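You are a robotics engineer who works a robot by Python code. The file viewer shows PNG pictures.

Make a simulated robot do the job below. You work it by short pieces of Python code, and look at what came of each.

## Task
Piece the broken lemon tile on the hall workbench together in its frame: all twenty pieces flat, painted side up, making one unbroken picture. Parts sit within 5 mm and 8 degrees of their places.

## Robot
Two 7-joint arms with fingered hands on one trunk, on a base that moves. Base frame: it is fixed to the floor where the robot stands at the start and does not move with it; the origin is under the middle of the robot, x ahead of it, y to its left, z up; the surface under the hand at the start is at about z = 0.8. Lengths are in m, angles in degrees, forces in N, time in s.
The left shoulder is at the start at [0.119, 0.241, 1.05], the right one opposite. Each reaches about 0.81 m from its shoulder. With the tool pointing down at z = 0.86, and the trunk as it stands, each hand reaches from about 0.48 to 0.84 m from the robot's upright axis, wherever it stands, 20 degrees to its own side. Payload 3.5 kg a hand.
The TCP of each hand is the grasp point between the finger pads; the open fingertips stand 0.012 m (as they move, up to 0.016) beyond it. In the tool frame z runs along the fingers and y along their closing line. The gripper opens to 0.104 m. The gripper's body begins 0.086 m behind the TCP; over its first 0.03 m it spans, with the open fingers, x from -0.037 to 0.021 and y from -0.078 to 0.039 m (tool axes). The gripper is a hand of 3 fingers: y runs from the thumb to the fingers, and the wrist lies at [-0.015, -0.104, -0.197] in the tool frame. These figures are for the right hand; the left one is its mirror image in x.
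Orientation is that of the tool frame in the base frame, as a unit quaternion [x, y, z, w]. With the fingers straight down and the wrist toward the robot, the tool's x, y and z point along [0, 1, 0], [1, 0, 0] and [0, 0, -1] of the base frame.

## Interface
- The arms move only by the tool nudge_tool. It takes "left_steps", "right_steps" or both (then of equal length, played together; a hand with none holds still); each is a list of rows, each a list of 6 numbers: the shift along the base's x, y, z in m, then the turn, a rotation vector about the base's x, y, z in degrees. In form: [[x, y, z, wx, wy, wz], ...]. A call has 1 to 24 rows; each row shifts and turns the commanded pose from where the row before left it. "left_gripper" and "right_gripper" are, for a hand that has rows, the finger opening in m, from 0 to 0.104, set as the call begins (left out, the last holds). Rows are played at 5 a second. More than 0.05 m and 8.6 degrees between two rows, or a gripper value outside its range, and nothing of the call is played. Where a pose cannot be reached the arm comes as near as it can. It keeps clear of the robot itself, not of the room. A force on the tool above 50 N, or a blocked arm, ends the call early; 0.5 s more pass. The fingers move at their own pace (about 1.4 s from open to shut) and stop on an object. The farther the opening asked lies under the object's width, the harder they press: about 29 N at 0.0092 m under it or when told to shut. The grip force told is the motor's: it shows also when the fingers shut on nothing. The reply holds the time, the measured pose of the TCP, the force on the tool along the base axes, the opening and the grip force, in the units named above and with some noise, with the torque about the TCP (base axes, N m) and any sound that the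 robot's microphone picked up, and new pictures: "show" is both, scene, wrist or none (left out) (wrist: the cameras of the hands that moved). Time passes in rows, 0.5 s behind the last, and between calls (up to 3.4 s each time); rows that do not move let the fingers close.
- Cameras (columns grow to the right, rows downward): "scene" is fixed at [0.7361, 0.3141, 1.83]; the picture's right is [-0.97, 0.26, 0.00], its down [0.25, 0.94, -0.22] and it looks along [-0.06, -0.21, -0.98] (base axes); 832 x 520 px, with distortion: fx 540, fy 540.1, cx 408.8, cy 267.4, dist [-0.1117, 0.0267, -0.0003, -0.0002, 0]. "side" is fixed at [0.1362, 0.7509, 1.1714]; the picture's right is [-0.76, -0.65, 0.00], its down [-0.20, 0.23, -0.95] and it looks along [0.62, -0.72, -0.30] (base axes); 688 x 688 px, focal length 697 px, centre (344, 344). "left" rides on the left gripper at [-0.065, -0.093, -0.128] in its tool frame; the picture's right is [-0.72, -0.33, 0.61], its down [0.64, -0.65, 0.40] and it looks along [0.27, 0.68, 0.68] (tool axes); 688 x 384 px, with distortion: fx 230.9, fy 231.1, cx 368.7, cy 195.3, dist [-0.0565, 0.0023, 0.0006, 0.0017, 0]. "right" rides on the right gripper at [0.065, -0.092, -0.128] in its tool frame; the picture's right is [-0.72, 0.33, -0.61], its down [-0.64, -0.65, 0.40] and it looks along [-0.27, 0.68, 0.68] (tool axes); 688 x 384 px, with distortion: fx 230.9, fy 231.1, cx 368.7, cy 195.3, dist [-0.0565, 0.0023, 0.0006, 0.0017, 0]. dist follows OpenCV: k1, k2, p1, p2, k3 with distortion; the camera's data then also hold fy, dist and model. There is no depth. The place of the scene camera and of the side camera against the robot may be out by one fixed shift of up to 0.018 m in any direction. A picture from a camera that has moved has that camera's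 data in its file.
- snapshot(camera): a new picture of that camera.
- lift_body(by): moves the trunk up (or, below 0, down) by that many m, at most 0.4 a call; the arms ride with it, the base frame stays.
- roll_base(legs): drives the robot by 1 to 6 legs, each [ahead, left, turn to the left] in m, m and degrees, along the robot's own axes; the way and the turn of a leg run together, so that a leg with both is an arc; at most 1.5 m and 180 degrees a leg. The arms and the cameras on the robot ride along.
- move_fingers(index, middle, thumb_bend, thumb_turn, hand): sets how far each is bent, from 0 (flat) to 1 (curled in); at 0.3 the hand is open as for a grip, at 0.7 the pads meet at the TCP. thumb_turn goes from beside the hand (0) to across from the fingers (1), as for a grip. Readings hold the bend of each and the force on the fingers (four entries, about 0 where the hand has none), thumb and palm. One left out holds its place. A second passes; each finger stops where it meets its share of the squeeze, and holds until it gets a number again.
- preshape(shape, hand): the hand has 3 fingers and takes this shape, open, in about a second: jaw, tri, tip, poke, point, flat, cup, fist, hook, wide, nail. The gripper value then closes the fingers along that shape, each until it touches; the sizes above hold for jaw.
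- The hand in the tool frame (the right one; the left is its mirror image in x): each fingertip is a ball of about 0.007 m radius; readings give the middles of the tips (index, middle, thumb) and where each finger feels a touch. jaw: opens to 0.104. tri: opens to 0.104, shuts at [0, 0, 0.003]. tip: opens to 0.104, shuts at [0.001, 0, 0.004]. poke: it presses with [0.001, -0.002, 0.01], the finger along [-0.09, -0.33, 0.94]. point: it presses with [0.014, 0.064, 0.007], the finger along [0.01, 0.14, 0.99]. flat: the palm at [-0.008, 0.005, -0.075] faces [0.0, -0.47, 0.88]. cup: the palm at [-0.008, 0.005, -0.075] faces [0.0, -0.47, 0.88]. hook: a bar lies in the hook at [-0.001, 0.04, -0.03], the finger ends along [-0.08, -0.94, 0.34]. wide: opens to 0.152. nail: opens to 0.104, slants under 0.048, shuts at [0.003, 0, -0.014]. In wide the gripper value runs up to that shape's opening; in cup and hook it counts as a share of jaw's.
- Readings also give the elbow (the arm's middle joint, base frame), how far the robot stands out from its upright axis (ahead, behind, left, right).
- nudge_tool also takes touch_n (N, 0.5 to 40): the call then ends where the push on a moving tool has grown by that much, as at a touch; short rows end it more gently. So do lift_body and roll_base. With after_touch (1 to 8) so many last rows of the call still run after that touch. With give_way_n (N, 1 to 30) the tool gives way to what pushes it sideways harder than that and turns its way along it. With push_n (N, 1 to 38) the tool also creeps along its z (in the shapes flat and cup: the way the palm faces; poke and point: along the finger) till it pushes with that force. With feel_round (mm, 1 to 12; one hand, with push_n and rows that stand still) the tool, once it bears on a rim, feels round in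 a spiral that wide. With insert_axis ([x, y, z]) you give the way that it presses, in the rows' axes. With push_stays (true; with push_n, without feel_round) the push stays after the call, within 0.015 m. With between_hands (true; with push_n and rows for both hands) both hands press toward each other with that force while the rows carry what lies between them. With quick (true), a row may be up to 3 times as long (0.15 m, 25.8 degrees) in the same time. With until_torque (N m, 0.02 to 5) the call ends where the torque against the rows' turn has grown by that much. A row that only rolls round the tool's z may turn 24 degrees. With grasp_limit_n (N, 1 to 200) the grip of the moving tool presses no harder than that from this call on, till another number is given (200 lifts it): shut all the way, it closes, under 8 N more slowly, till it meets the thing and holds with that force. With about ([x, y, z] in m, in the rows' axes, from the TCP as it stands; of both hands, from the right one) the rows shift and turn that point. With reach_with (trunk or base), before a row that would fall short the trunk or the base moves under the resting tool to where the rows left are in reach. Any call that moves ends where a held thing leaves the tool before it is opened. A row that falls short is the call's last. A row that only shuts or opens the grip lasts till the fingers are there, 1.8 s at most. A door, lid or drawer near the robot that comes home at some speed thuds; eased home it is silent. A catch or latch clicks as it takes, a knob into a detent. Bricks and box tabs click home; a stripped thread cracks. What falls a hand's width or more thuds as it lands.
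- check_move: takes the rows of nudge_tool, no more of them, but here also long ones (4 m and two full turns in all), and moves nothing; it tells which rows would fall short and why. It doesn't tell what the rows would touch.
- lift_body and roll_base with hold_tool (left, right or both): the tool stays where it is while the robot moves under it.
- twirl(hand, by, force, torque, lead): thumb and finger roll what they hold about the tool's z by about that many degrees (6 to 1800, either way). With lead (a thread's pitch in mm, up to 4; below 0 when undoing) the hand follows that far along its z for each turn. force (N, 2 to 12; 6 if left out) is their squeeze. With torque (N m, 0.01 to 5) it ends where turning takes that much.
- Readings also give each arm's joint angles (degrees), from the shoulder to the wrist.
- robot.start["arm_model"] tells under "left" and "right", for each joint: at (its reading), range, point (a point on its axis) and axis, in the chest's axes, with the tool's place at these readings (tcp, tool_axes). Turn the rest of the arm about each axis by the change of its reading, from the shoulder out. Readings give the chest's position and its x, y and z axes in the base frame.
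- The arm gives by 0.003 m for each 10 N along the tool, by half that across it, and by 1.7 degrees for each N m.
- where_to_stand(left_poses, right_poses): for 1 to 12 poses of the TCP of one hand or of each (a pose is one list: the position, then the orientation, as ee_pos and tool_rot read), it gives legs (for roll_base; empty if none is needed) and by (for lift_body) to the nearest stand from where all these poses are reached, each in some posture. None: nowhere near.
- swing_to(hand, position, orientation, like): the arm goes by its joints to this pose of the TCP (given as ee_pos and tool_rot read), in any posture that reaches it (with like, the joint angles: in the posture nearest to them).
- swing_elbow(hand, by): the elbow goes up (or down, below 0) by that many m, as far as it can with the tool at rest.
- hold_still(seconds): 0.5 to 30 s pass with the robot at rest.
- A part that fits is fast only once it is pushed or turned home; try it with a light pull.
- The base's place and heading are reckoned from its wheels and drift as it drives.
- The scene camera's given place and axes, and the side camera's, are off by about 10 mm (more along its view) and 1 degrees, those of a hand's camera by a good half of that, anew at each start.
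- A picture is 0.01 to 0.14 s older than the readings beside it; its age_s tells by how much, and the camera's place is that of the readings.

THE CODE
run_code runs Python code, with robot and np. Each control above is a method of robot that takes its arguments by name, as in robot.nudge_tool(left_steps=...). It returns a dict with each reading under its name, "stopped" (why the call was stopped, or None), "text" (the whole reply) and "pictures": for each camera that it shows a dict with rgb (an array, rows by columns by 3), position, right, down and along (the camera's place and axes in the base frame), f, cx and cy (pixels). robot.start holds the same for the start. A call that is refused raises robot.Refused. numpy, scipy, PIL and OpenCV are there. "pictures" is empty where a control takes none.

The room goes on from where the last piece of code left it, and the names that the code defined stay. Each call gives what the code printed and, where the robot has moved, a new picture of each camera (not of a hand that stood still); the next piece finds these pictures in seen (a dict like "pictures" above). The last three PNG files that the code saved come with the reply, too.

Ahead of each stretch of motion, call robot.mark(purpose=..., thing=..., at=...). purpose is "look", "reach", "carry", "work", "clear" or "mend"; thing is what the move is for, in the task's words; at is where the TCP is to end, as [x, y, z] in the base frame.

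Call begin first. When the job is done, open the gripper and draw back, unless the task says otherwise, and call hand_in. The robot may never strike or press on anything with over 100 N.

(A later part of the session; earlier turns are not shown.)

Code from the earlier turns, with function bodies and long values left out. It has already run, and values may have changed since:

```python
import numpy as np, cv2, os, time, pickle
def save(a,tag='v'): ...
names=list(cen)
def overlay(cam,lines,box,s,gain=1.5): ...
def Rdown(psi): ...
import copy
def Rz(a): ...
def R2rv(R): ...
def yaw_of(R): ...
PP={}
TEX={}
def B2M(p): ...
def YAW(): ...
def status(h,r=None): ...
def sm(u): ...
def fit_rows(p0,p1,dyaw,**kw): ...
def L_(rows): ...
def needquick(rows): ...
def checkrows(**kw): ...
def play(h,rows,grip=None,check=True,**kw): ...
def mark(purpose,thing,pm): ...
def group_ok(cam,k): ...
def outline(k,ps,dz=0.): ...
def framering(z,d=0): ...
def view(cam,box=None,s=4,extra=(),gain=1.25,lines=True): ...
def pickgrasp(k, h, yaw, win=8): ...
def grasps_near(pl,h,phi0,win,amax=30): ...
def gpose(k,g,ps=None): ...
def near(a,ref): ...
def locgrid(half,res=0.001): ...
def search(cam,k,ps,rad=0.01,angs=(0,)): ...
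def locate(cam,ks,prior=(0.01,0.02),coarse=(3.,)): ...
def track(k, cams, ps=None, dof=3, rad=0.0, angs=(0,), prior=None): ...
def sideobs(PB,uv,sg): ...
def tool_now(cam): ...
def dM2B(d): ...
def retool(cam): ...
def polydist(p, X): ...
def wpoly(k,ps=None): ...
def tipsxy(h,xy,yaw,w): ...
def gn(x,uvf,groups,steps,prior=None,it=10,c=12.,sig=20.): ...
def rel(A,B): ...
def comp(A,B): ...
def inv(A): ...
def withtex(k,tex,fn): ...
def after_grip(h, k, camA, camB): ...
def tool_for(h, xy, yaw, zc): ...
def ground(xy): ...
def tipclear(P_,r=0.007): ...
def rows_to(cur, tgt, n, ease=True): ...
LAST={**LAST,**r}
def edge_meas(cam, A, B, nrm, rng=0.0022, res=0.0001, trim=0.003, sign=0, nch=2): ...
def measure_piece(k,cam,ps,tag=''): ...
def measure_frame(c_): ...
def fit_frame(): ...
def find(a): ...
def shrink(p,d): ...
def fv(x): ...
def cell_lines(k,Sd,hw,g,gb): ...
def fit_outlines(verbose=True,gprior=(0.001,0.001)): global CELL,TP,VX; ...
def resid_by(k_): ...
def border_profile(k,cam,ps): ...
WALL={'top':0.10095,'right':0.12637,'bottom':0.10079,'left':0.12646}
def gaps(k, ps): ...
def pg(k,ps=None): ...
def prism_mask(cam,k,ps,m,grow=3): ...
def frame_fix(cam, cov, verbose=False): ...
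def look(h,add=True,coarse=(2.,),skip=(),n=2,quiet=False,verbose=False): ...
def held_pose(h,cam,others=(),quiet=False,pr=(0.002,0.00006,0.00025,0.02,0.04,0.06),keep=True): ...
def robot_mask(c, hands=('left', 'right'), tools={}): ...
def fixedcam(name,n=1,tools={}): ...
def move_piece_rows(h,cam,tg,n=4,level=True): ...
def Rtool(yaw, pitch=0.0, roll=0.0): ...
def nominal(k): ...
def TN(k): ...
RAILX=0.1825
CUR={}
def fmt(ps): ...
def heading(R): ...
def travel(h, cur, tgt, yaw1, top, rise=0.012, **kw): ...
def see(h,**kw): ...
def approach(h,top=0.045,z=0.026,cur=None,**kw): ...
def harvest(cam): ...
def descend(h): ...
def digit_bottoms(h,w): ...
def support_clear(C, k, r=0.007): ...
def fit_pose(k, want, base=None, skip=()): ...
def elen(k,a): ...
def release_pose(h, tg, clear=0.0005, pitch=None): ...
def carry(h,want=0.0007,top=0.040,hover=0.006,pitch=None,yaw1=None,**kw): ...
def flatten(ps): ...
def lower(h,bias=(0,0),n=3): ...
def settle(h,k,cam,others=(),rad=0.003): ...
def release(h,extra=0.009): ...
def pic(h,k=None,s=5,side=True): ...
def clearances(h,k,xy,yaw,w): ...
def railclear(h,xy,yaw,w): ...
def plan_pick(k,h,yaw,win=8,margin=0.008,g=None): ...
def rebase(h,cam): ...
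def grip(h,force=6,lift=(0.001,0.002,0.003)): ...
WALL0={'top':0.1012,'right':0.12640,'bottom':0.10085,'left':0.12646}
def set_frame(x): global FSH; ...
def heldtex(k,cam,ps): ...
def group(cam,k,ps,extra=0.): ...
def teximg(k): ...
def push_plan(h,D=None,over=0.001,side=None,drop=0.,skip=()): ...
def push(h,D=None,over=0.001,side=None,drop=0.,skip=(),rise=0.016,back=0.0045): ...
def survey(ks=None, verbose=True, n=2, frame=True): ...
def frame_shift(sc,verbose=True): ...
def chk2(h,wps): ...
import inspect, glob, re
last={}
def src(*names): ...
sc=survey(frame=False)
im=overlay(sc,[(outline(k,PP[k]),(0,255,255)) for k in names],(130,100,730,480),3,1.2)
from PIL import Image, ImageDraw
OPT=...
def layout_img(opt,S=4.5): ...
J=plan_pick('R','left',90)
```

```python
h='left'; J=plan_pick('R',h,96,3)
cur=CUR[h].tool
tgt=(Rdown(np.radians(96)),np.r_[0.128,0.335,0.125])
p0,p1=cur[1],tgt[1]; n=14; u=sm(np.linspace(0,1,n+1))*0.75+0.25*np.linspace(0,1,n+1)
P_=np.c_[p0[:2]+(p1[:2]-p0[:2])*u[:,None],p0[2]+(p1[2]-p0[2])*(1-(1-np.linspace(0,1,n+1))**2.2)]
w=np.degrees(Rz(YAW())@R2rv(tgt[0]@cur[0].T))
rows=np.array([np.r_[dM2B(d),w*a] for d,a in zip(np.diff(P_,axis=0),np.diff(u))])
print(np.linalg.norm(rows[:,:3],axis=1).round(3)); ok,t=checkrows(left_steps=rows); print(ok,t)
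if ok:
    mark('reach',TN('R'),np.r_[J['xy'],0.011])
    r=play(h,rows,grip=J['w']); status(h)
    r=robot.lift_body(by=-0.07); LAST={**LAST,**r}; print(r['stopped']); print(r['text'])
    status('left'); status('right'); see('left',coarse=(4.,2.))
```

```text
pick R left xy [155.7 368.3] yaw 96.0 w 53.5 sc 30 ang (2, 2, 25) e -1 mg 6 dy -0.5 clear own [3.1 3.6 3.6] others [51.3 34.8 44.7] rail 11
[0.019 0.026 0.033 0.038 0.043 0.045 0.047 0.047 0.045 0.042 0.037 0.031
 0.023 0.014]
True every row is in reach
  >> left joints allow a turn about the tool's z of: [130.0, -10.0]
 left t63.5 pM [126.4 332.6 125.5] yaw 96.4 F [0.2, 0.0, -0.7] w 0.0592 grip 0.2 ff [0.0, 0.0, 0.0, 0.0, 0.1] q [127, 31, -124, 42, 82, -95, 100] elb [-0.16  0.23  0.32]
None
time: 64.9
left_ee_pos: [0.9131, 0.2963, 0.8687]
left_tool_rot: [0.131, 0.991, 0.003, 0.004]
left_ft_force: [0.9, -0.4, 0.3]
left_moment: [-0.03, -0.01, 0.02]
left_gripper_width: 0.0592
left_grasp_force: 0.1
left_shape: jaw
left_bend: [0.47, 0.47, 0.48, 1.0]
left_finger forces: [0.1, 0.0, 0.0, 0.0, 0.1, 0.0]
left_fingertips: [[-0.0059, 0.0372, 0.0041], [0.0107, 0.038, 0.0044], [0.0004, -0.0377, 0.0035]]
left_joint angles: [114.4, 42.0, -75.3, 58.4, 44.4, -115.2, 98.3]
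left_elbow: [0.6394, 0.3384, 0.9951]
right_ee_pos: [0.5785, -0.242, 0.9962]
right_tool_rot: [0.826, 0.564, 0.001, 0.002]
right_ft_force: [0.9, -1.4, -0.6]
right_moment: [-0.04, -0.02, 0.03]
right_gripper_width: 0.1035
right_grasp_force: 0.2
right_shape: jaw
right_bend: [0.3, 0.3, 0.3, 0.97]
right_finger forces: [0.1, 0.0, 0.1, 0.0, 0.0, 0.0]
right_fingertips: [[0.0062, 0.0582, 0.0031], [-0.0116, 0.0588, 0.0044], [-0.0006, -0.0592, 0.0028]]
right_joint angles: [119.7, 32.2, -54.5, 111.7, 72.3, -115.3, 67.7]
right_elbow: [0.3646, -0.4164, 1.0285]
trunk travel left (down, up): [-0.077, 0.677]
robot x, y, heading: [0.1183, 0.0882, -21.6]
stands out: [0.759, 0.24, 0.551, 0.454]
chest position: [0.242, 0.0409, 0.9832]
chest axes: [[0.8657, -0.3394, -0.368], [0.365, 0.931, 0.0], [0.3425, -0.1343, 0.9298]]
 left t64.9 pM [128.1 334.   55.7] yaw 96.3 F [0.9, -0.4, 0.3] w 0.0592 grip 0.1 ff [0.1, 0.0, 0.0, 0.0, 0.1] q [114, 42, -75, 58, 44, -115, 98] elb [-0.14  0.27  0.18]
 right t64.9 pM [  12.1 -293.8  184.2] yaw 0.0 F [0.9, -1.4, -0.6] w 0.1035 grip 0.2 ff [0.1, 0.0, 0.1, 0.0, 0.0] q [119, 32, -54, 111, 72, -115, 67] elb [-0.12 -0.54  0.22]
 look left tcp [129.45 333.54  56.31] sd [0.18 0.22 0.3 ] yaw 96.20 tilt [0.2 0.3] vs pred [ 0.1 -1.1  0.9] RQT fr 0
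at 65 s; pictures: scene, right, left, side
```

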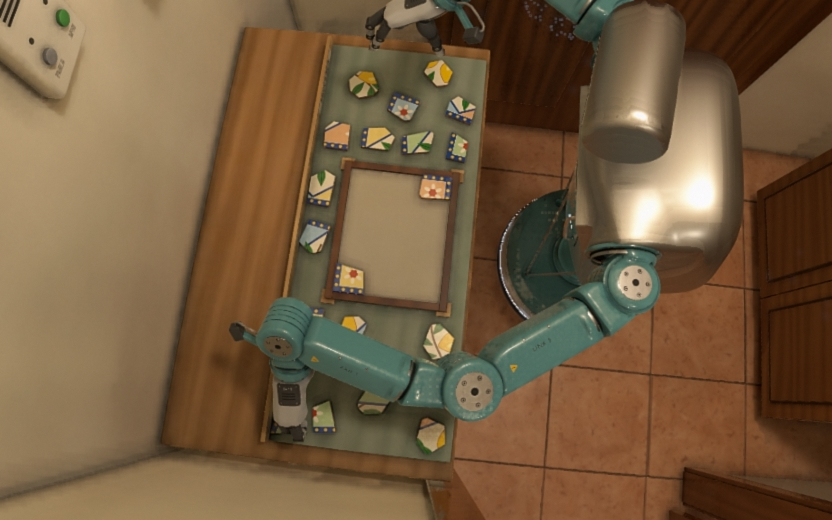

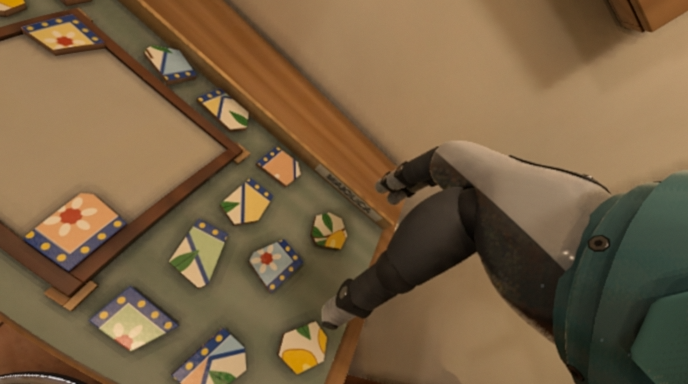

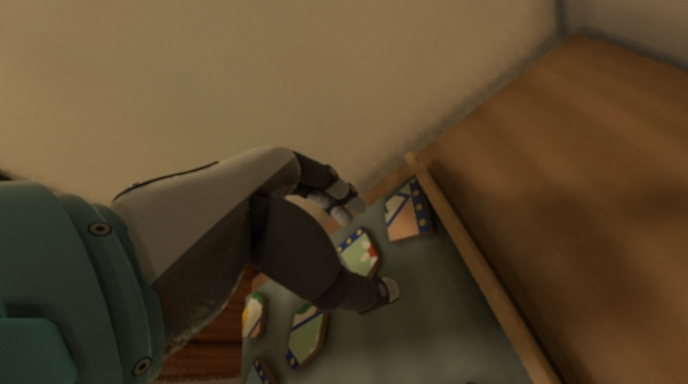

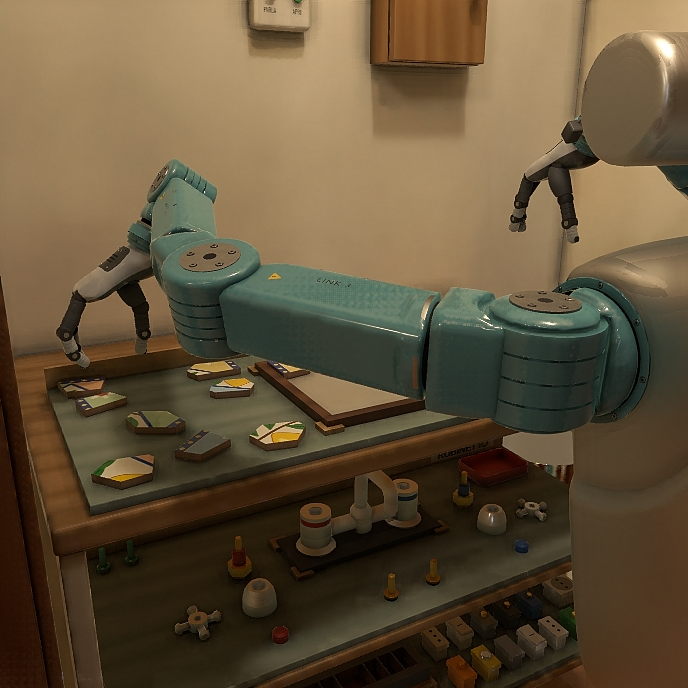

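```python
see('right',coarse=(6.,3.))
sc=survey(frame=False,n=3); pg('M'); pg('O')
h='left'; cam=approach(h,top=0.045); status(h); pic(h,side=True)
```

```text
look right tcp [  11.21 -292.21  183.69] sd [0.2  0.16 0.18] yaw 0.07 tilt [ 0.2 -0. ] vs pred [-0.4 -0.3  1.1] HDGOCBFAEIJ fr 15
 survey M(-0.00 0.00 -0.01|0.98) O(-0.02 -0.52 0.06|0.96)
  gaps M {'left': [0.37, 0.36], 'top': [-0.14, -0.15]}
  gaps O {'right': [0.31, 0.19], 'bottom': [0.56, 0.46]}
  >> left joints allow a turn about the tool's z of: [130.0, 0.0]
 look left tcp [156.01 368.64  23.04] sd [0.25 0.23 0.37] yaw 96.23 tilt [-0.2  0.1] vs pred [-0.3 -2.2  1.3] RQT fr 0
  piece off by [-0.    0.01  0.  ] [0.89] hand off by [0.3 0.3]
 left t66.1 pM [153.8 370.1  22.8] yaw 96.2 F [0.3, -0.1, -0.1] w 0.0592 grip 0.0 ff [0.0, 0.1, 0.1, 0.0, 0.1] q [113, 36, -76, 39, 41, -103, 90] elb [-0.13  0.25  0.18]
at 66 s; pictures: scene, left, side, v_048.png
```

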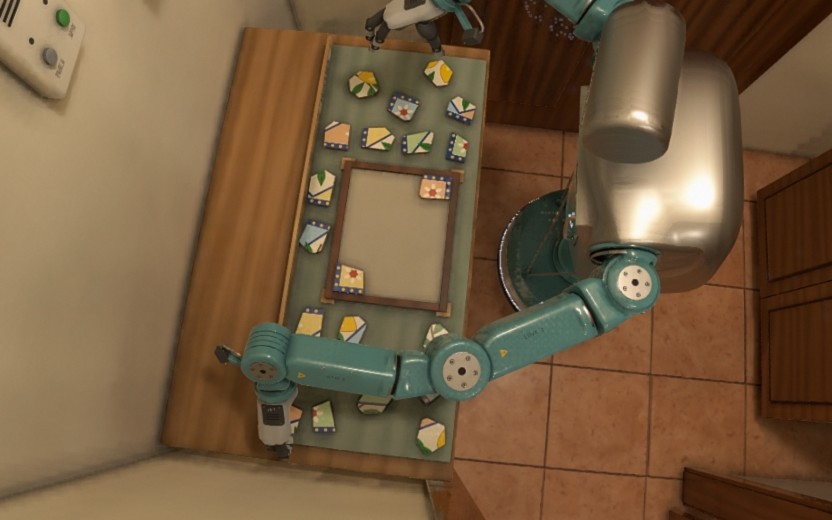

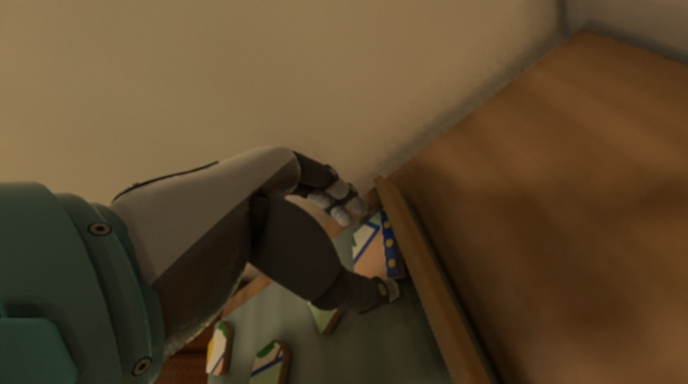

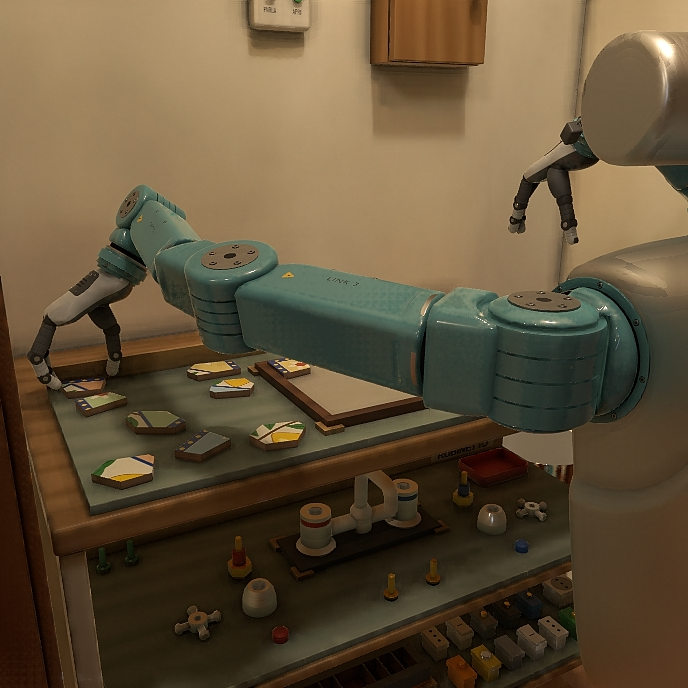

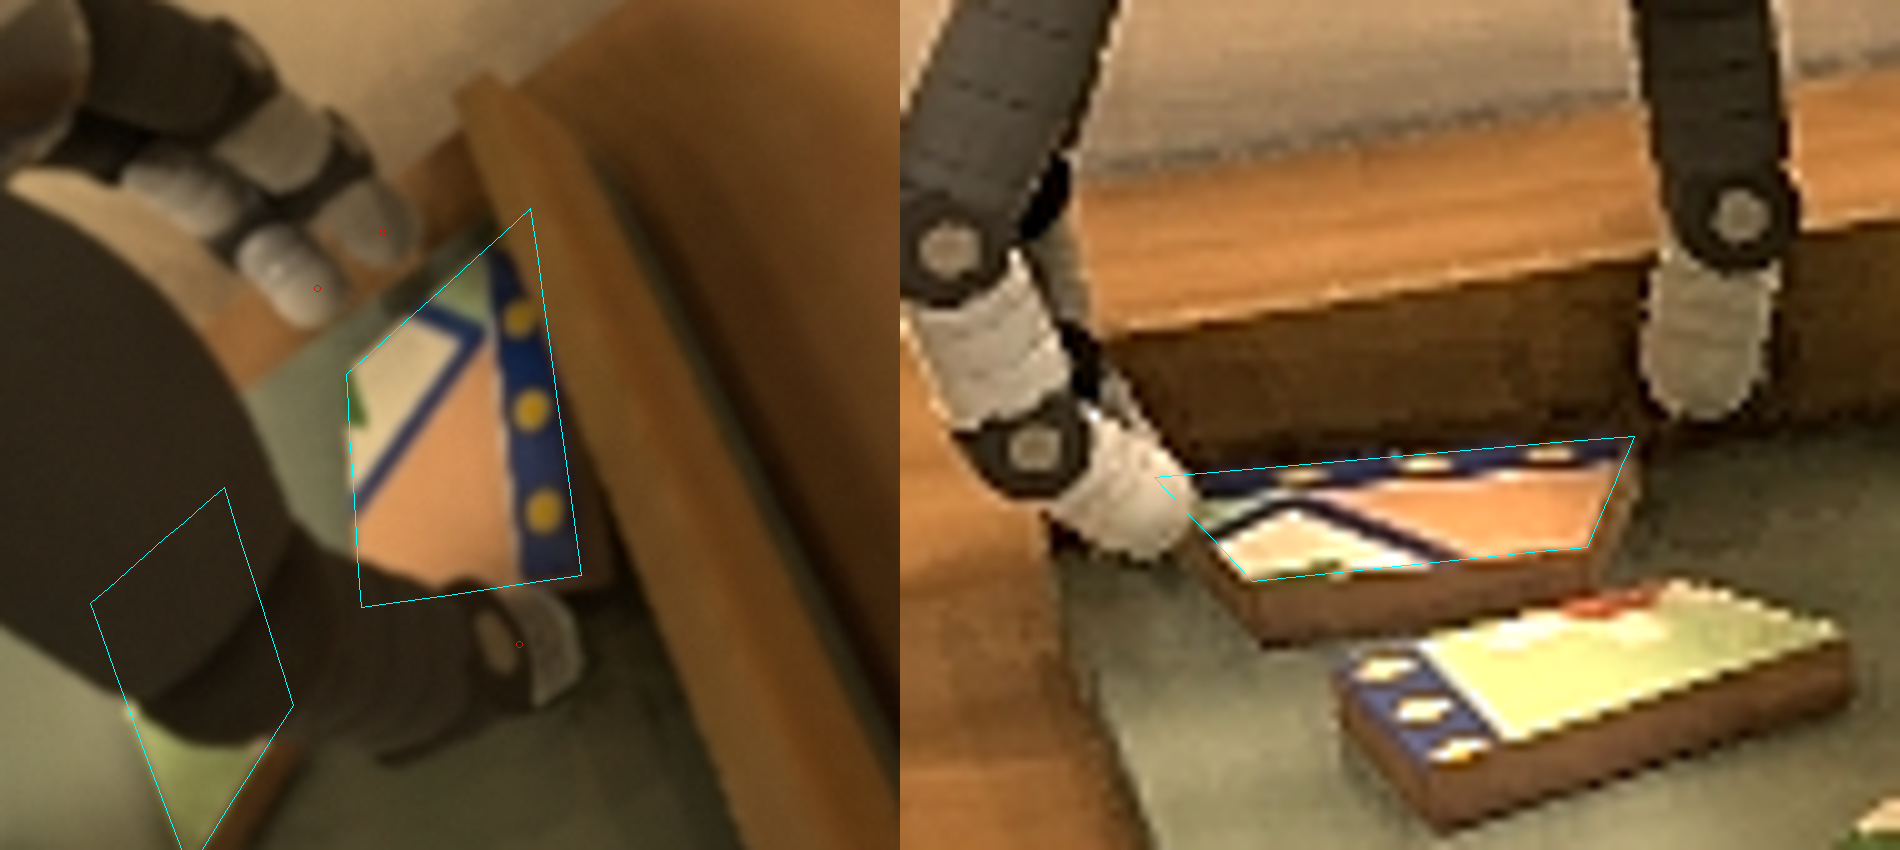

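```python
s=open('lib14.py').read(); m=re.search(r'^def look\(.*?(?=^\S)',s+'\nX',re.M|re.S).group(0)
m=m.replace("own=c0.mask.copy()","rail_mask(c0,c0.mask); own=c0.mask.copy()")
code='''
def rail_mask(c,m):
    if c.p[0]<RAILX-0.005: return m
    ys=np.linspace(-0.41,0.41,83)
    for y0,y1 in zip(ys[:-1],ys[1:]):
        P_=np.array([[RAILX-0.001,y0,0.030],[RAILX-0.001,y1,0.030],[RAILX+0.010,y1,0.030],[RAILX+0.010,y1,0.],[RAILX+0.010,y0,0.],[RAILX+0.010,y0,0.030]]); q=(P_-c.p)@c.R
        if q[:,2].min()>0.02 and (np.hypot(q[:,0],q[:,1])/q[:,2]).max()<2.1: cv2.fillPoly(m,[cv2.convexHull(np.round(c.proj(P_)).astype(np.int32))],1)
    return m
'''+m
open('lib20.py','w').write(code); exec(code); last['look']=('lib20.py','')
cam=see('left'); print([(g['name'],round(g['ncc'],2)) for g in cam.gs])
cam=descend('left'); status('left'); pic('left')
```

```text
look left tcp [155.98 368.64  23.01] sd [0.26 0.23 0.37] yaw 96.23 tilt [-0.2  0.1] vs pred [-0.4 -2.2  1.3] RQT fr 0
[('R', 0.93), ('Q', 0.95), ('T', 0.9)]
STOPPED: stopped in row 10 (left hand): the force on the tool changed by as much as was asked; the commanded pose now lies on the row's line, as far along as the tool got
  >> left joints allow a turn about the tool's z of: [130.0, -10.0] / stopped in row 10 (left hand): the force on the tool changed by as much as was asked; the commanded pose now lies on the row's line, as far along as the tool got
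 look left tcp [156.23 366.77  10.83] sd [0.31 0.24 0.38] yaw 95.65 tilt [-0.  -0.3] vs pred [ 0.7 -0.8  1. ] RQT fr 0
  down: off [ 0.6 -1.6] ff [0.0, 0.6, 0.0, 0.1, 0.0] touch [None, [0.007, 0.0374, 0.0118], None]
 left t68.7 pM [155.2 367.8  10.8] yaw 95.8 F [0.1, -0.7, -0.2] w 0.0596 grip 0.0 ff [0.0, 0.6, 0.0, 0.1, 0.0] q [111, 36, -75, 41, 41, -102, 91] elb [-0.13  0.25  0.17]
at 69 s; pictures: scene, left, side, v_049.png
```

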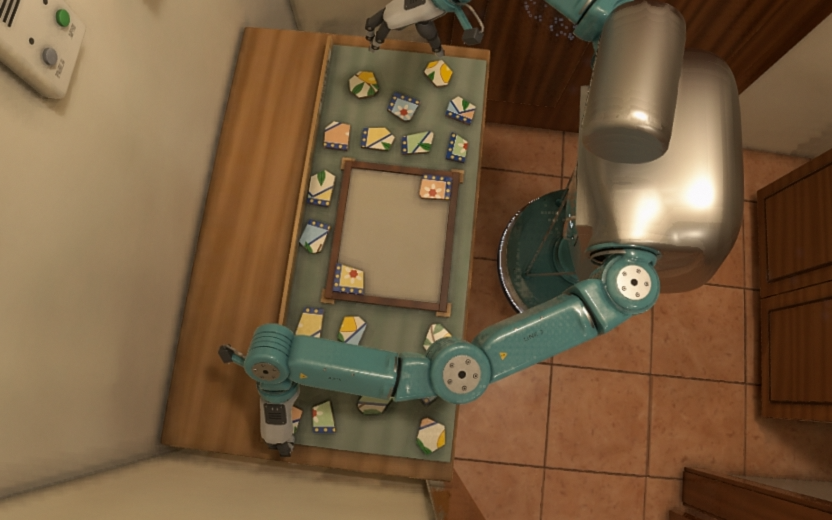

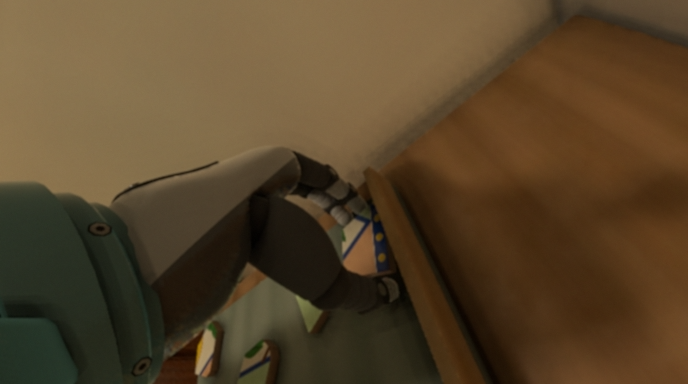

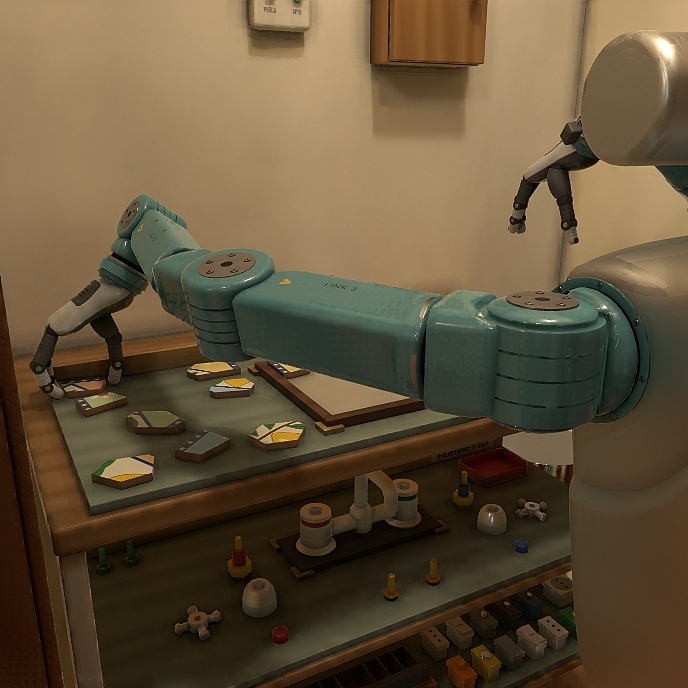

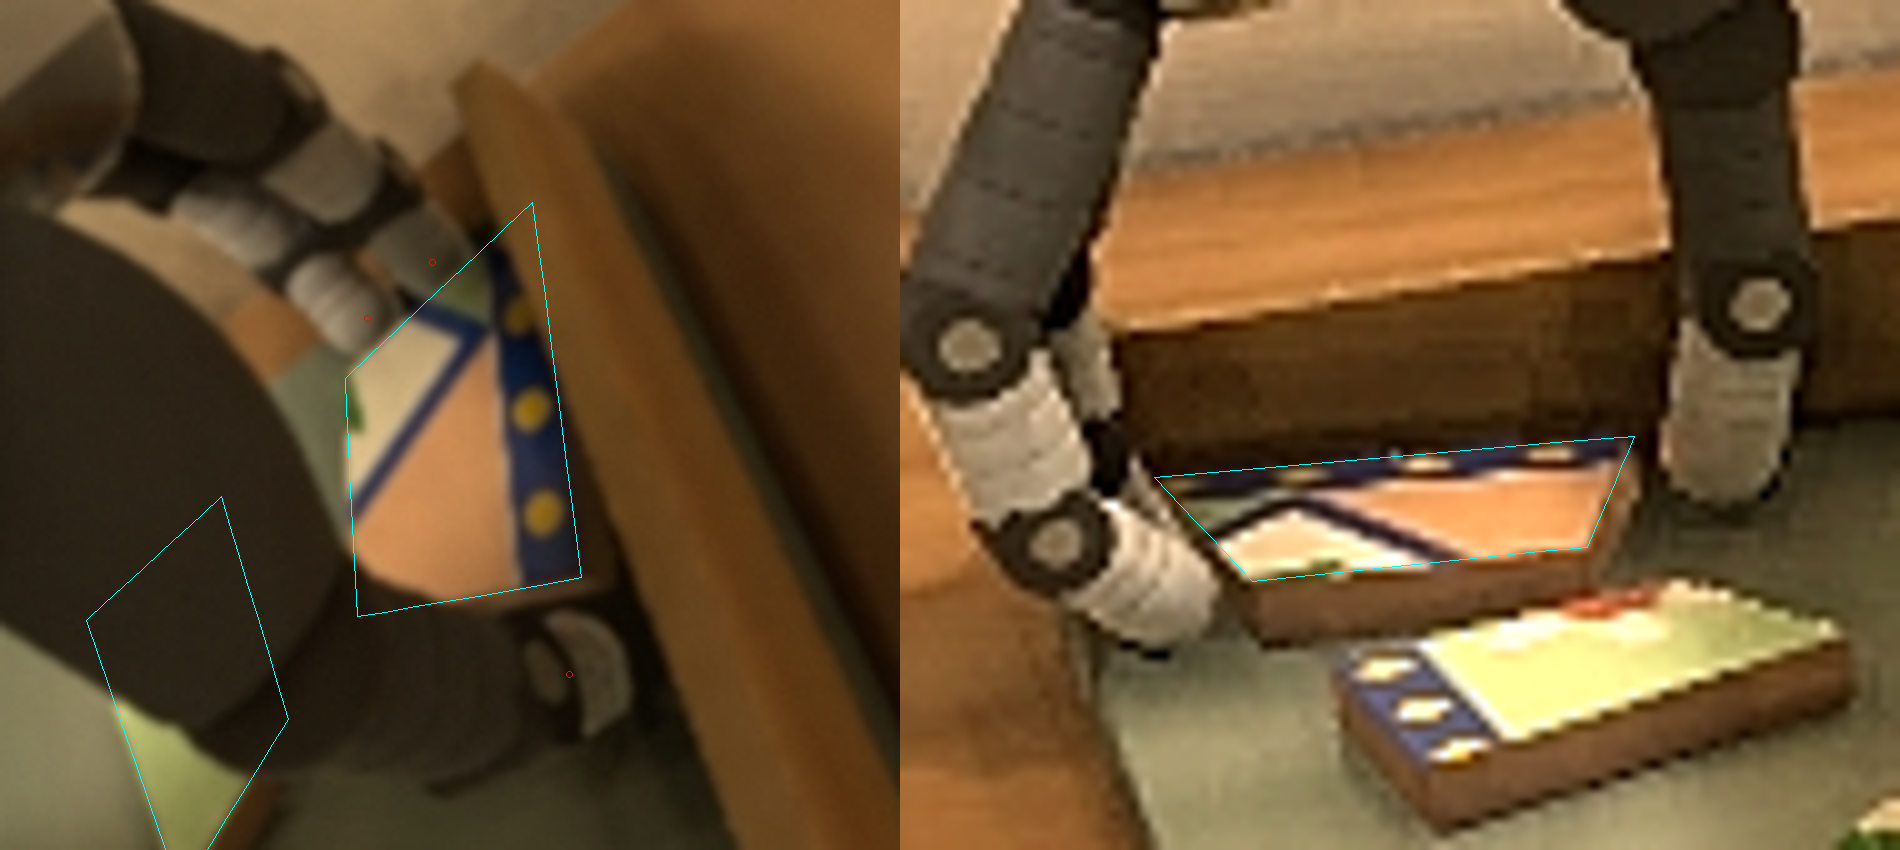

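```python
cam=grip('left'); status('left'); pic('left')
```

```text
>> left joints allow a turn about the tool's z of: [130.0, -10.0]
  grip w 48.1 ff [3.9, 1.7, 0.0, 0.1, 5.2] touch [[-0.0062, 0.0264, 0.0038], [0.0112, 0.0247, 0.0042], [-0.0024, -0.027, 0.0035]]
 look left tcp [155.52 367.24  16.43] sd [0.83 0.28 0.61] yaw 95.65 tilt [ 0.  -0.4] vs pred [-0.3 -1.   1.4] QT fr 0
 held R xyz [154.52 369.32  14.33] yaw 78.46 tilt [-0.8 -0.2] slip [-0.86 -2.15  0.27] [-0.13 -0.77 -2.51] ncc [0.99]
 held R xyz [154.66 369.23  14.5 ] yaw 78.26 tilt [-1.1 -0.3] slip [-1.   -2.25  0.11] [-0.26 -1.14 -2.3 ] ncc [0.99, 0.89]
  piece in tool [0.8 2.2 2.1]
 left t71.0 pM [154.7 368.6  15.7] yaw 95.8 F [0.5, 0.1, 0.0] w 0.0481 grip 5.8 ff [3.9, 1.7, 0.0, 0.1, 5.2] q [111, 37, -75, 41, 41, -103, 91] elb [-0.13  0.25  0.17]
at 71 s; pictures: scene, left, side, v_050.png
```

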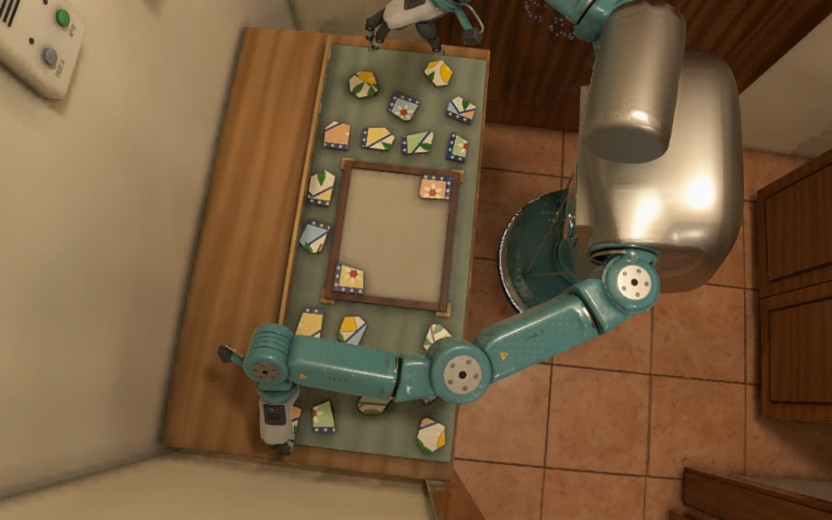

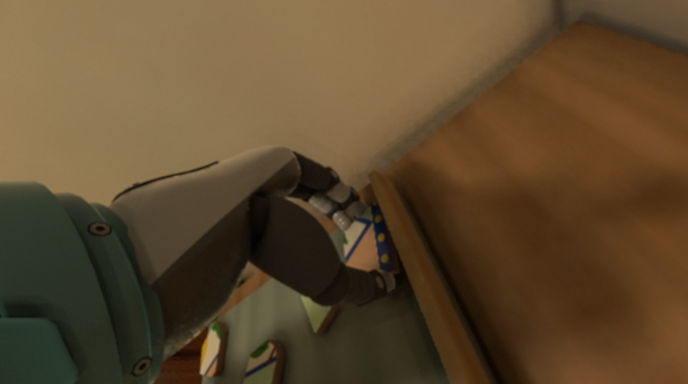

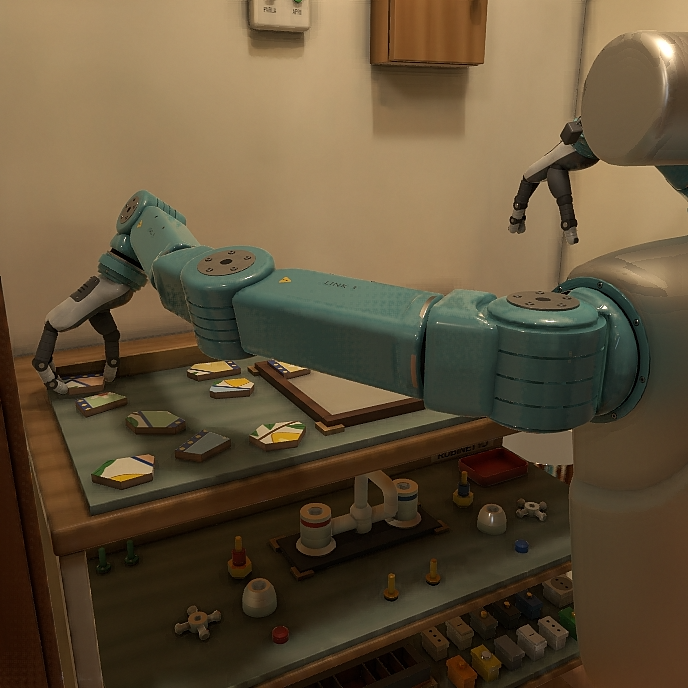

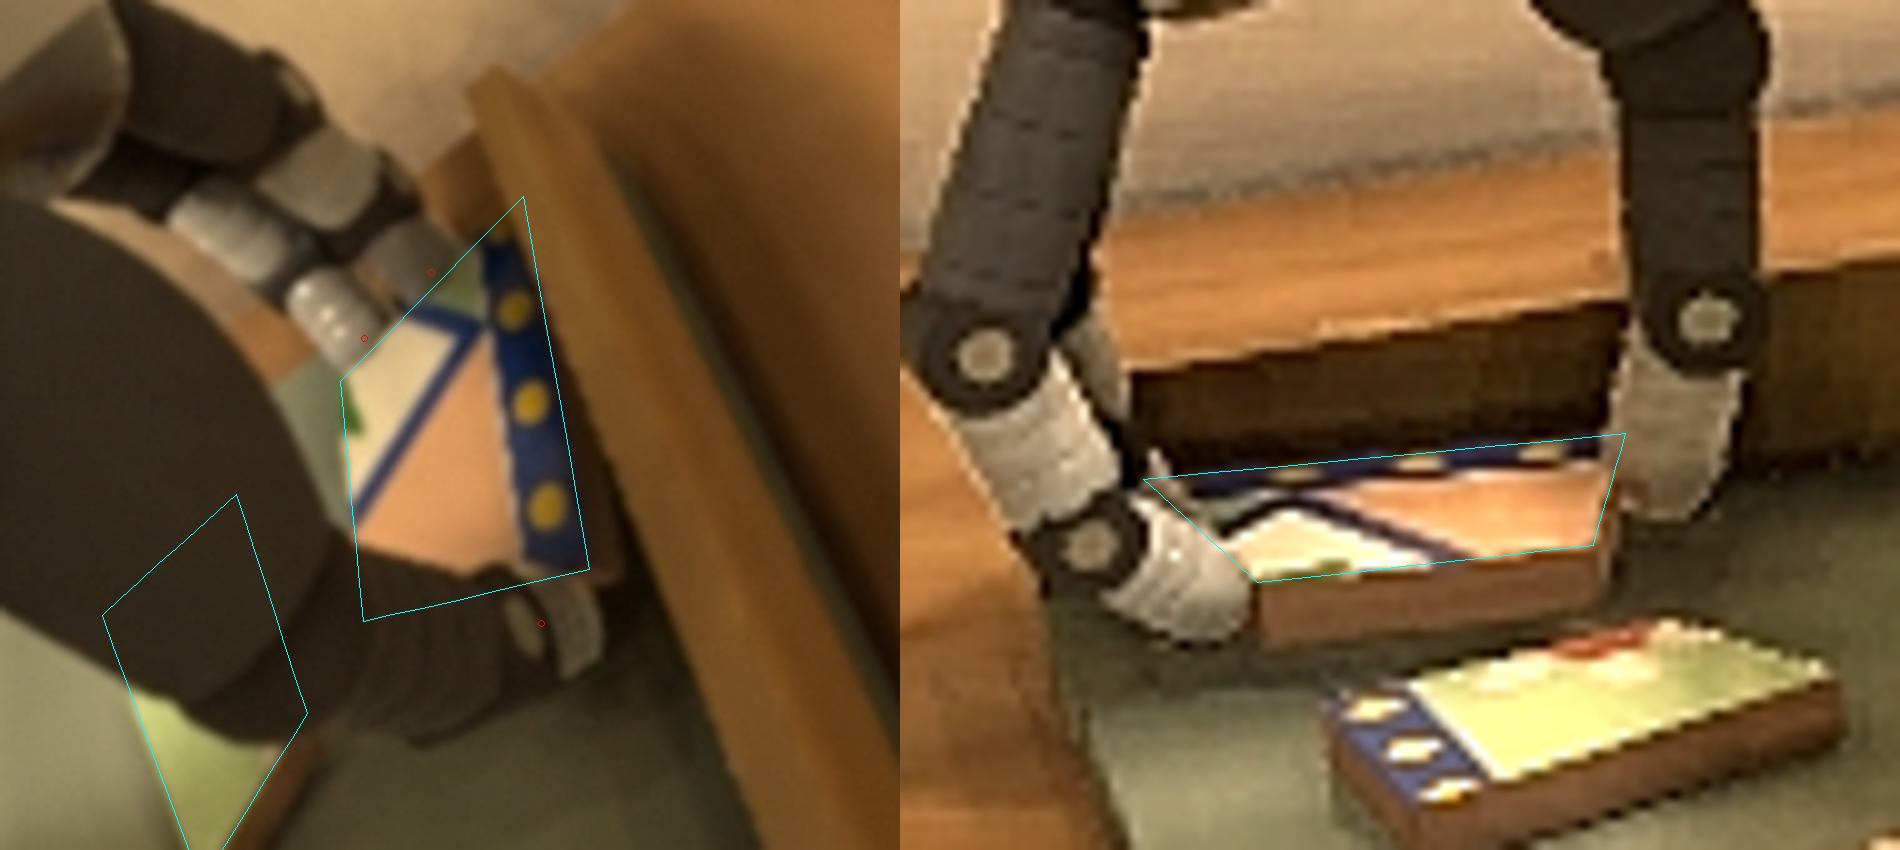

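```python
h='left'; cam=see(h,add=False); held_pose(h,cam,keep=False)
cam=carry(h,want=0.0008); status(h); pic(h)
```

```text
look left tcp [155.52 367.24  16.43] sd [0.83 0.28 0.61] yaw 95.65 tilt [ 0.  -0.4] vs pred [-0.3 -1.   1.4] QT fr 0
 held R xyz [154.53 369.31  14.33] yaw 78.44 tilt [-0.8 -0.2] slip [-0. -0.  0.] [-0.01 -0.    0.02] ncc [1.0]
  gaps R {'right': [0.82, 0.78], 'O': [0.77, 0.83]}
  release at xyz [ -14.18 -105.62   24.62] yaw -0.33 tilt [4.1 1.3] pitch -4.3 digit clearance [4.3 4.6 0.5] end yaw 17
  >> left joints allow a turn about the tool's z of: [240.0, -110.0]
  w 47.8 ff [3.9, 1.5, 0.1, 0.1, 4.9] touch [[-0.0068, 0.0259, 0.0038], [0.0107, 0.0245, 0.0047], [-0.0017, -0.0272, 0.0027]]
 look left tcp [ -17.41 -105.49   32.5 ] sd [0.08 0.11 0.25] yaw 17.12 tilt [-4.8 -0.3] vs pred [-3.  -0.8 -0.1] GCFAEI fr 12
 held R xyz [ -15.63 -104.54   30.11] yaw 0.53 tilt [4.1 0.7] slip [-0.45 -0.01  0.14] [-0.04  0.17 -0.62] ncc [0.94]
  gaps R {'right': [2.35, 1.38], 'O': [-0.77, -1.33]}
 left t74.5 pM [ -16.9 -105.5   32.9] yaw 17.2 F [0.4, 1.1, -1.0] w 0.0478 grip 6.4 ff [3.9, 1.5, 0.1, 0.1, 4.9] q [129, 18, -92, 115, 76, -99, 111] elb [-0.11  0.16  0.25]
at 74 s; pictures: scene, left, side, v_051.png
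```

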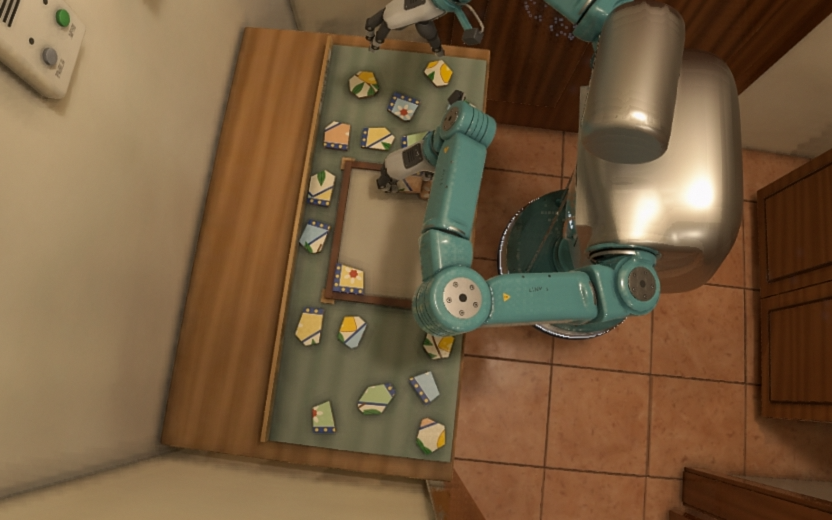

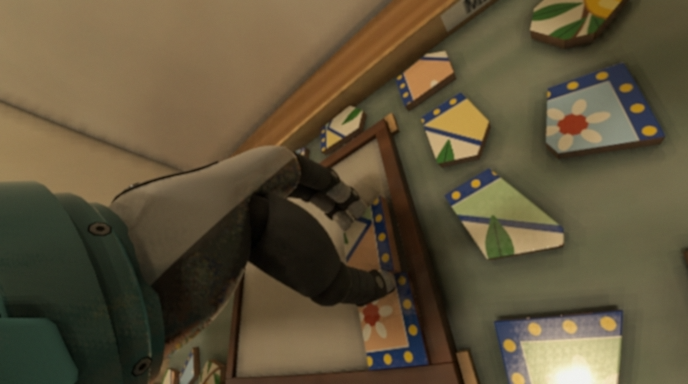

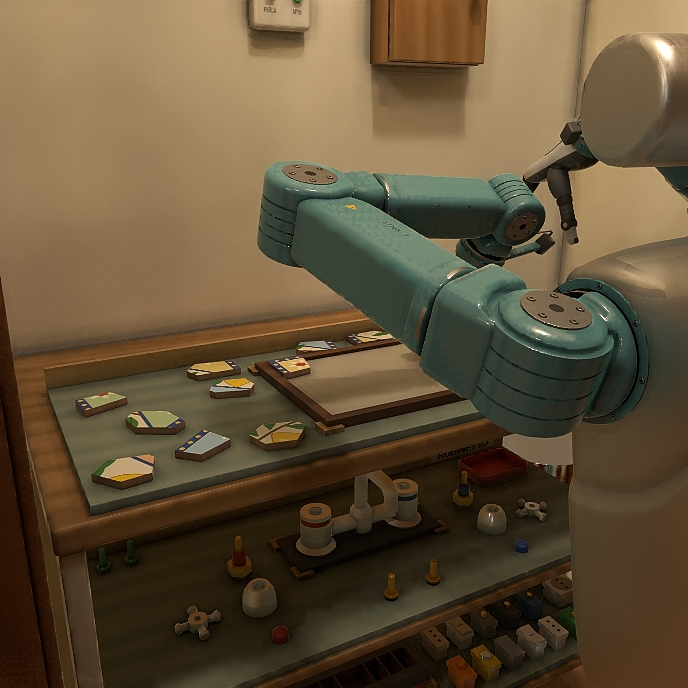

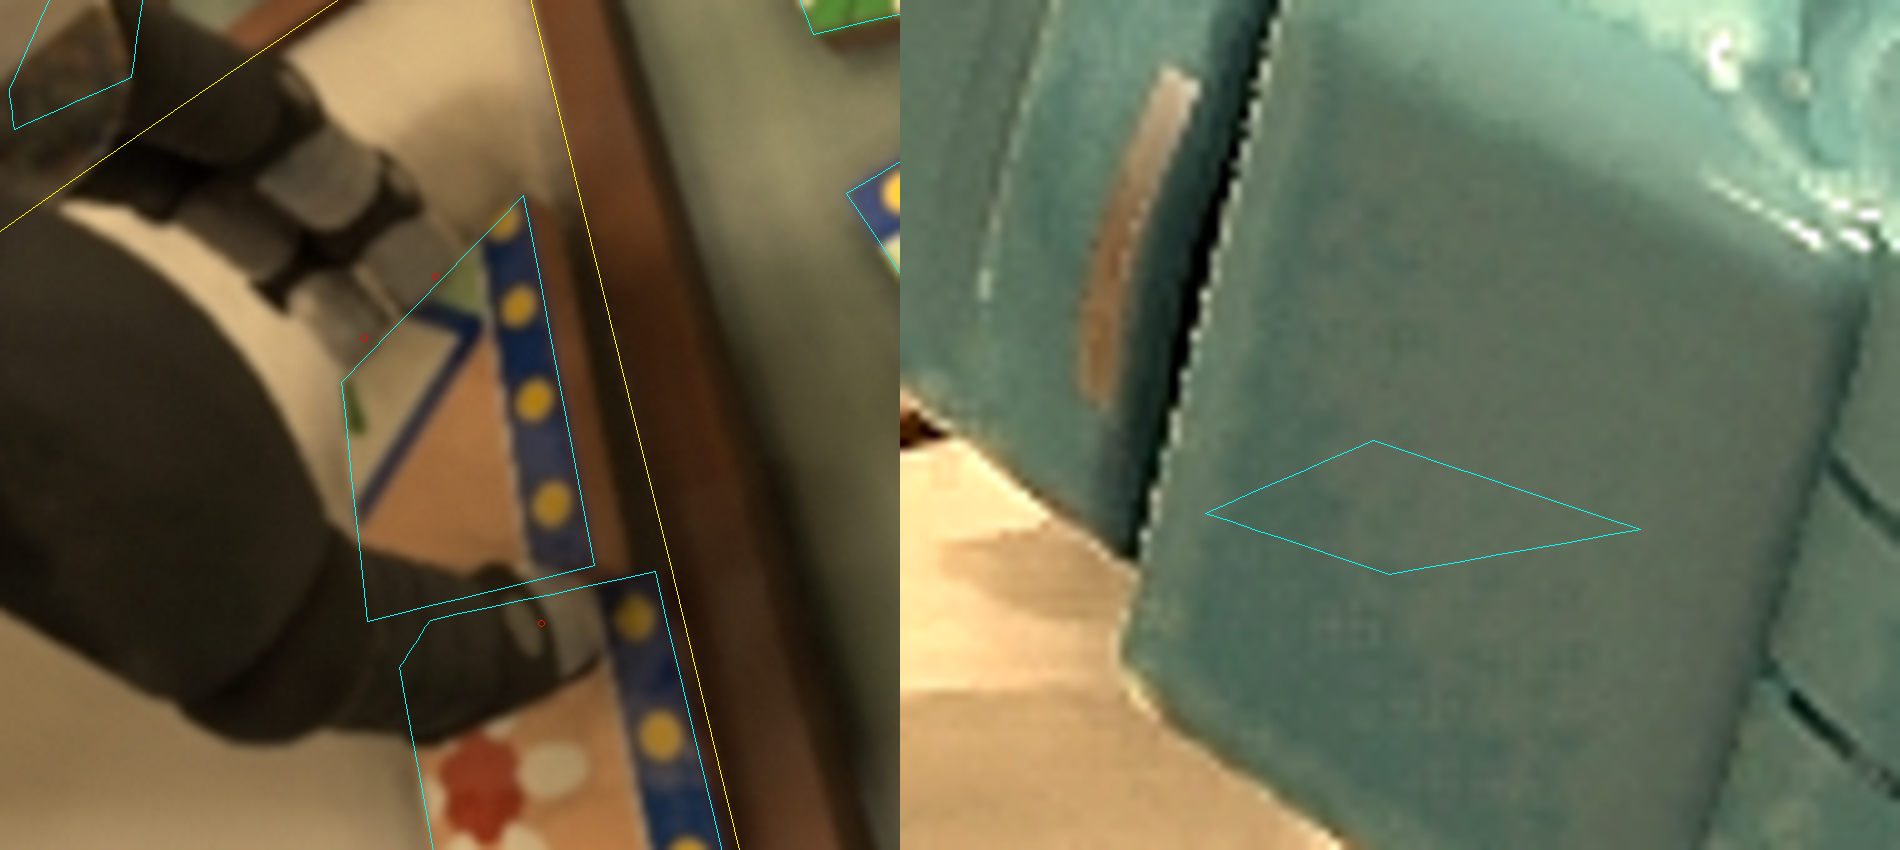

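```python
c=copy.copy(CUR[h]); c.mask=prism_mask(c,'R',PP['R'],c.mask.copy(),2)
ps,_,gg=track('O',[c]); print('O in hand cam',((ps[1]-PP['O'][1])*1e3).round(2),np.degrees(yaw_of(ps[0])-yaw_of(PP['O'][0])).round(2),gg[0]['ncc'])
cam=lower(h); status(h); pic(h,side=False)
```

```text
O in hand cam [-0.07  0.1   0.  ] -0.02 0.7476161187946766
  >> left joints allow a turn about the tool's z of: [240.0, -110.0]
  lower [ 1.3 -1.5 -5.6] [-0.5  0.2 -0.8] F [-0.1, -0.2, -0.9] ff [3.7, 1.5, 0.0, 0.0, 4.9]
 look left tcp [ -15.27 -106.96   28.04] sd [0.1  0.09 0.23] yaw 16.16 tilt [-4.7 -0.8] vs pred [-2.7 -0.8  1.2] GCFAEI fr 3
 held R xyz [ -13.49 -106.04   25.63] yaw -0.30 tilt [4.  1.2] slip [-0.42 -0.01  0.16] [-0.09  0.25 -0.73] ncc [0.94]
  gaps R {'right': [0.33, 0.26], 'O': [1.18, 1.22]}
  tool err [ 0.35 -0.54  1.19]
 left t75.4 pM [ -13.8 -106.8   28.2] yaw 16.2 F [-0.1, -0.2, -0.9] w 0.0478 grip 6.0 ff [3.7, 1.5, 0.0, 0.0, 4.9] q [128, 19, -92, 115, 75, -98, 110] elb [-0.11  0.16  0.25]
at 75 s; pictures: scene, left, side, v_052.png
```

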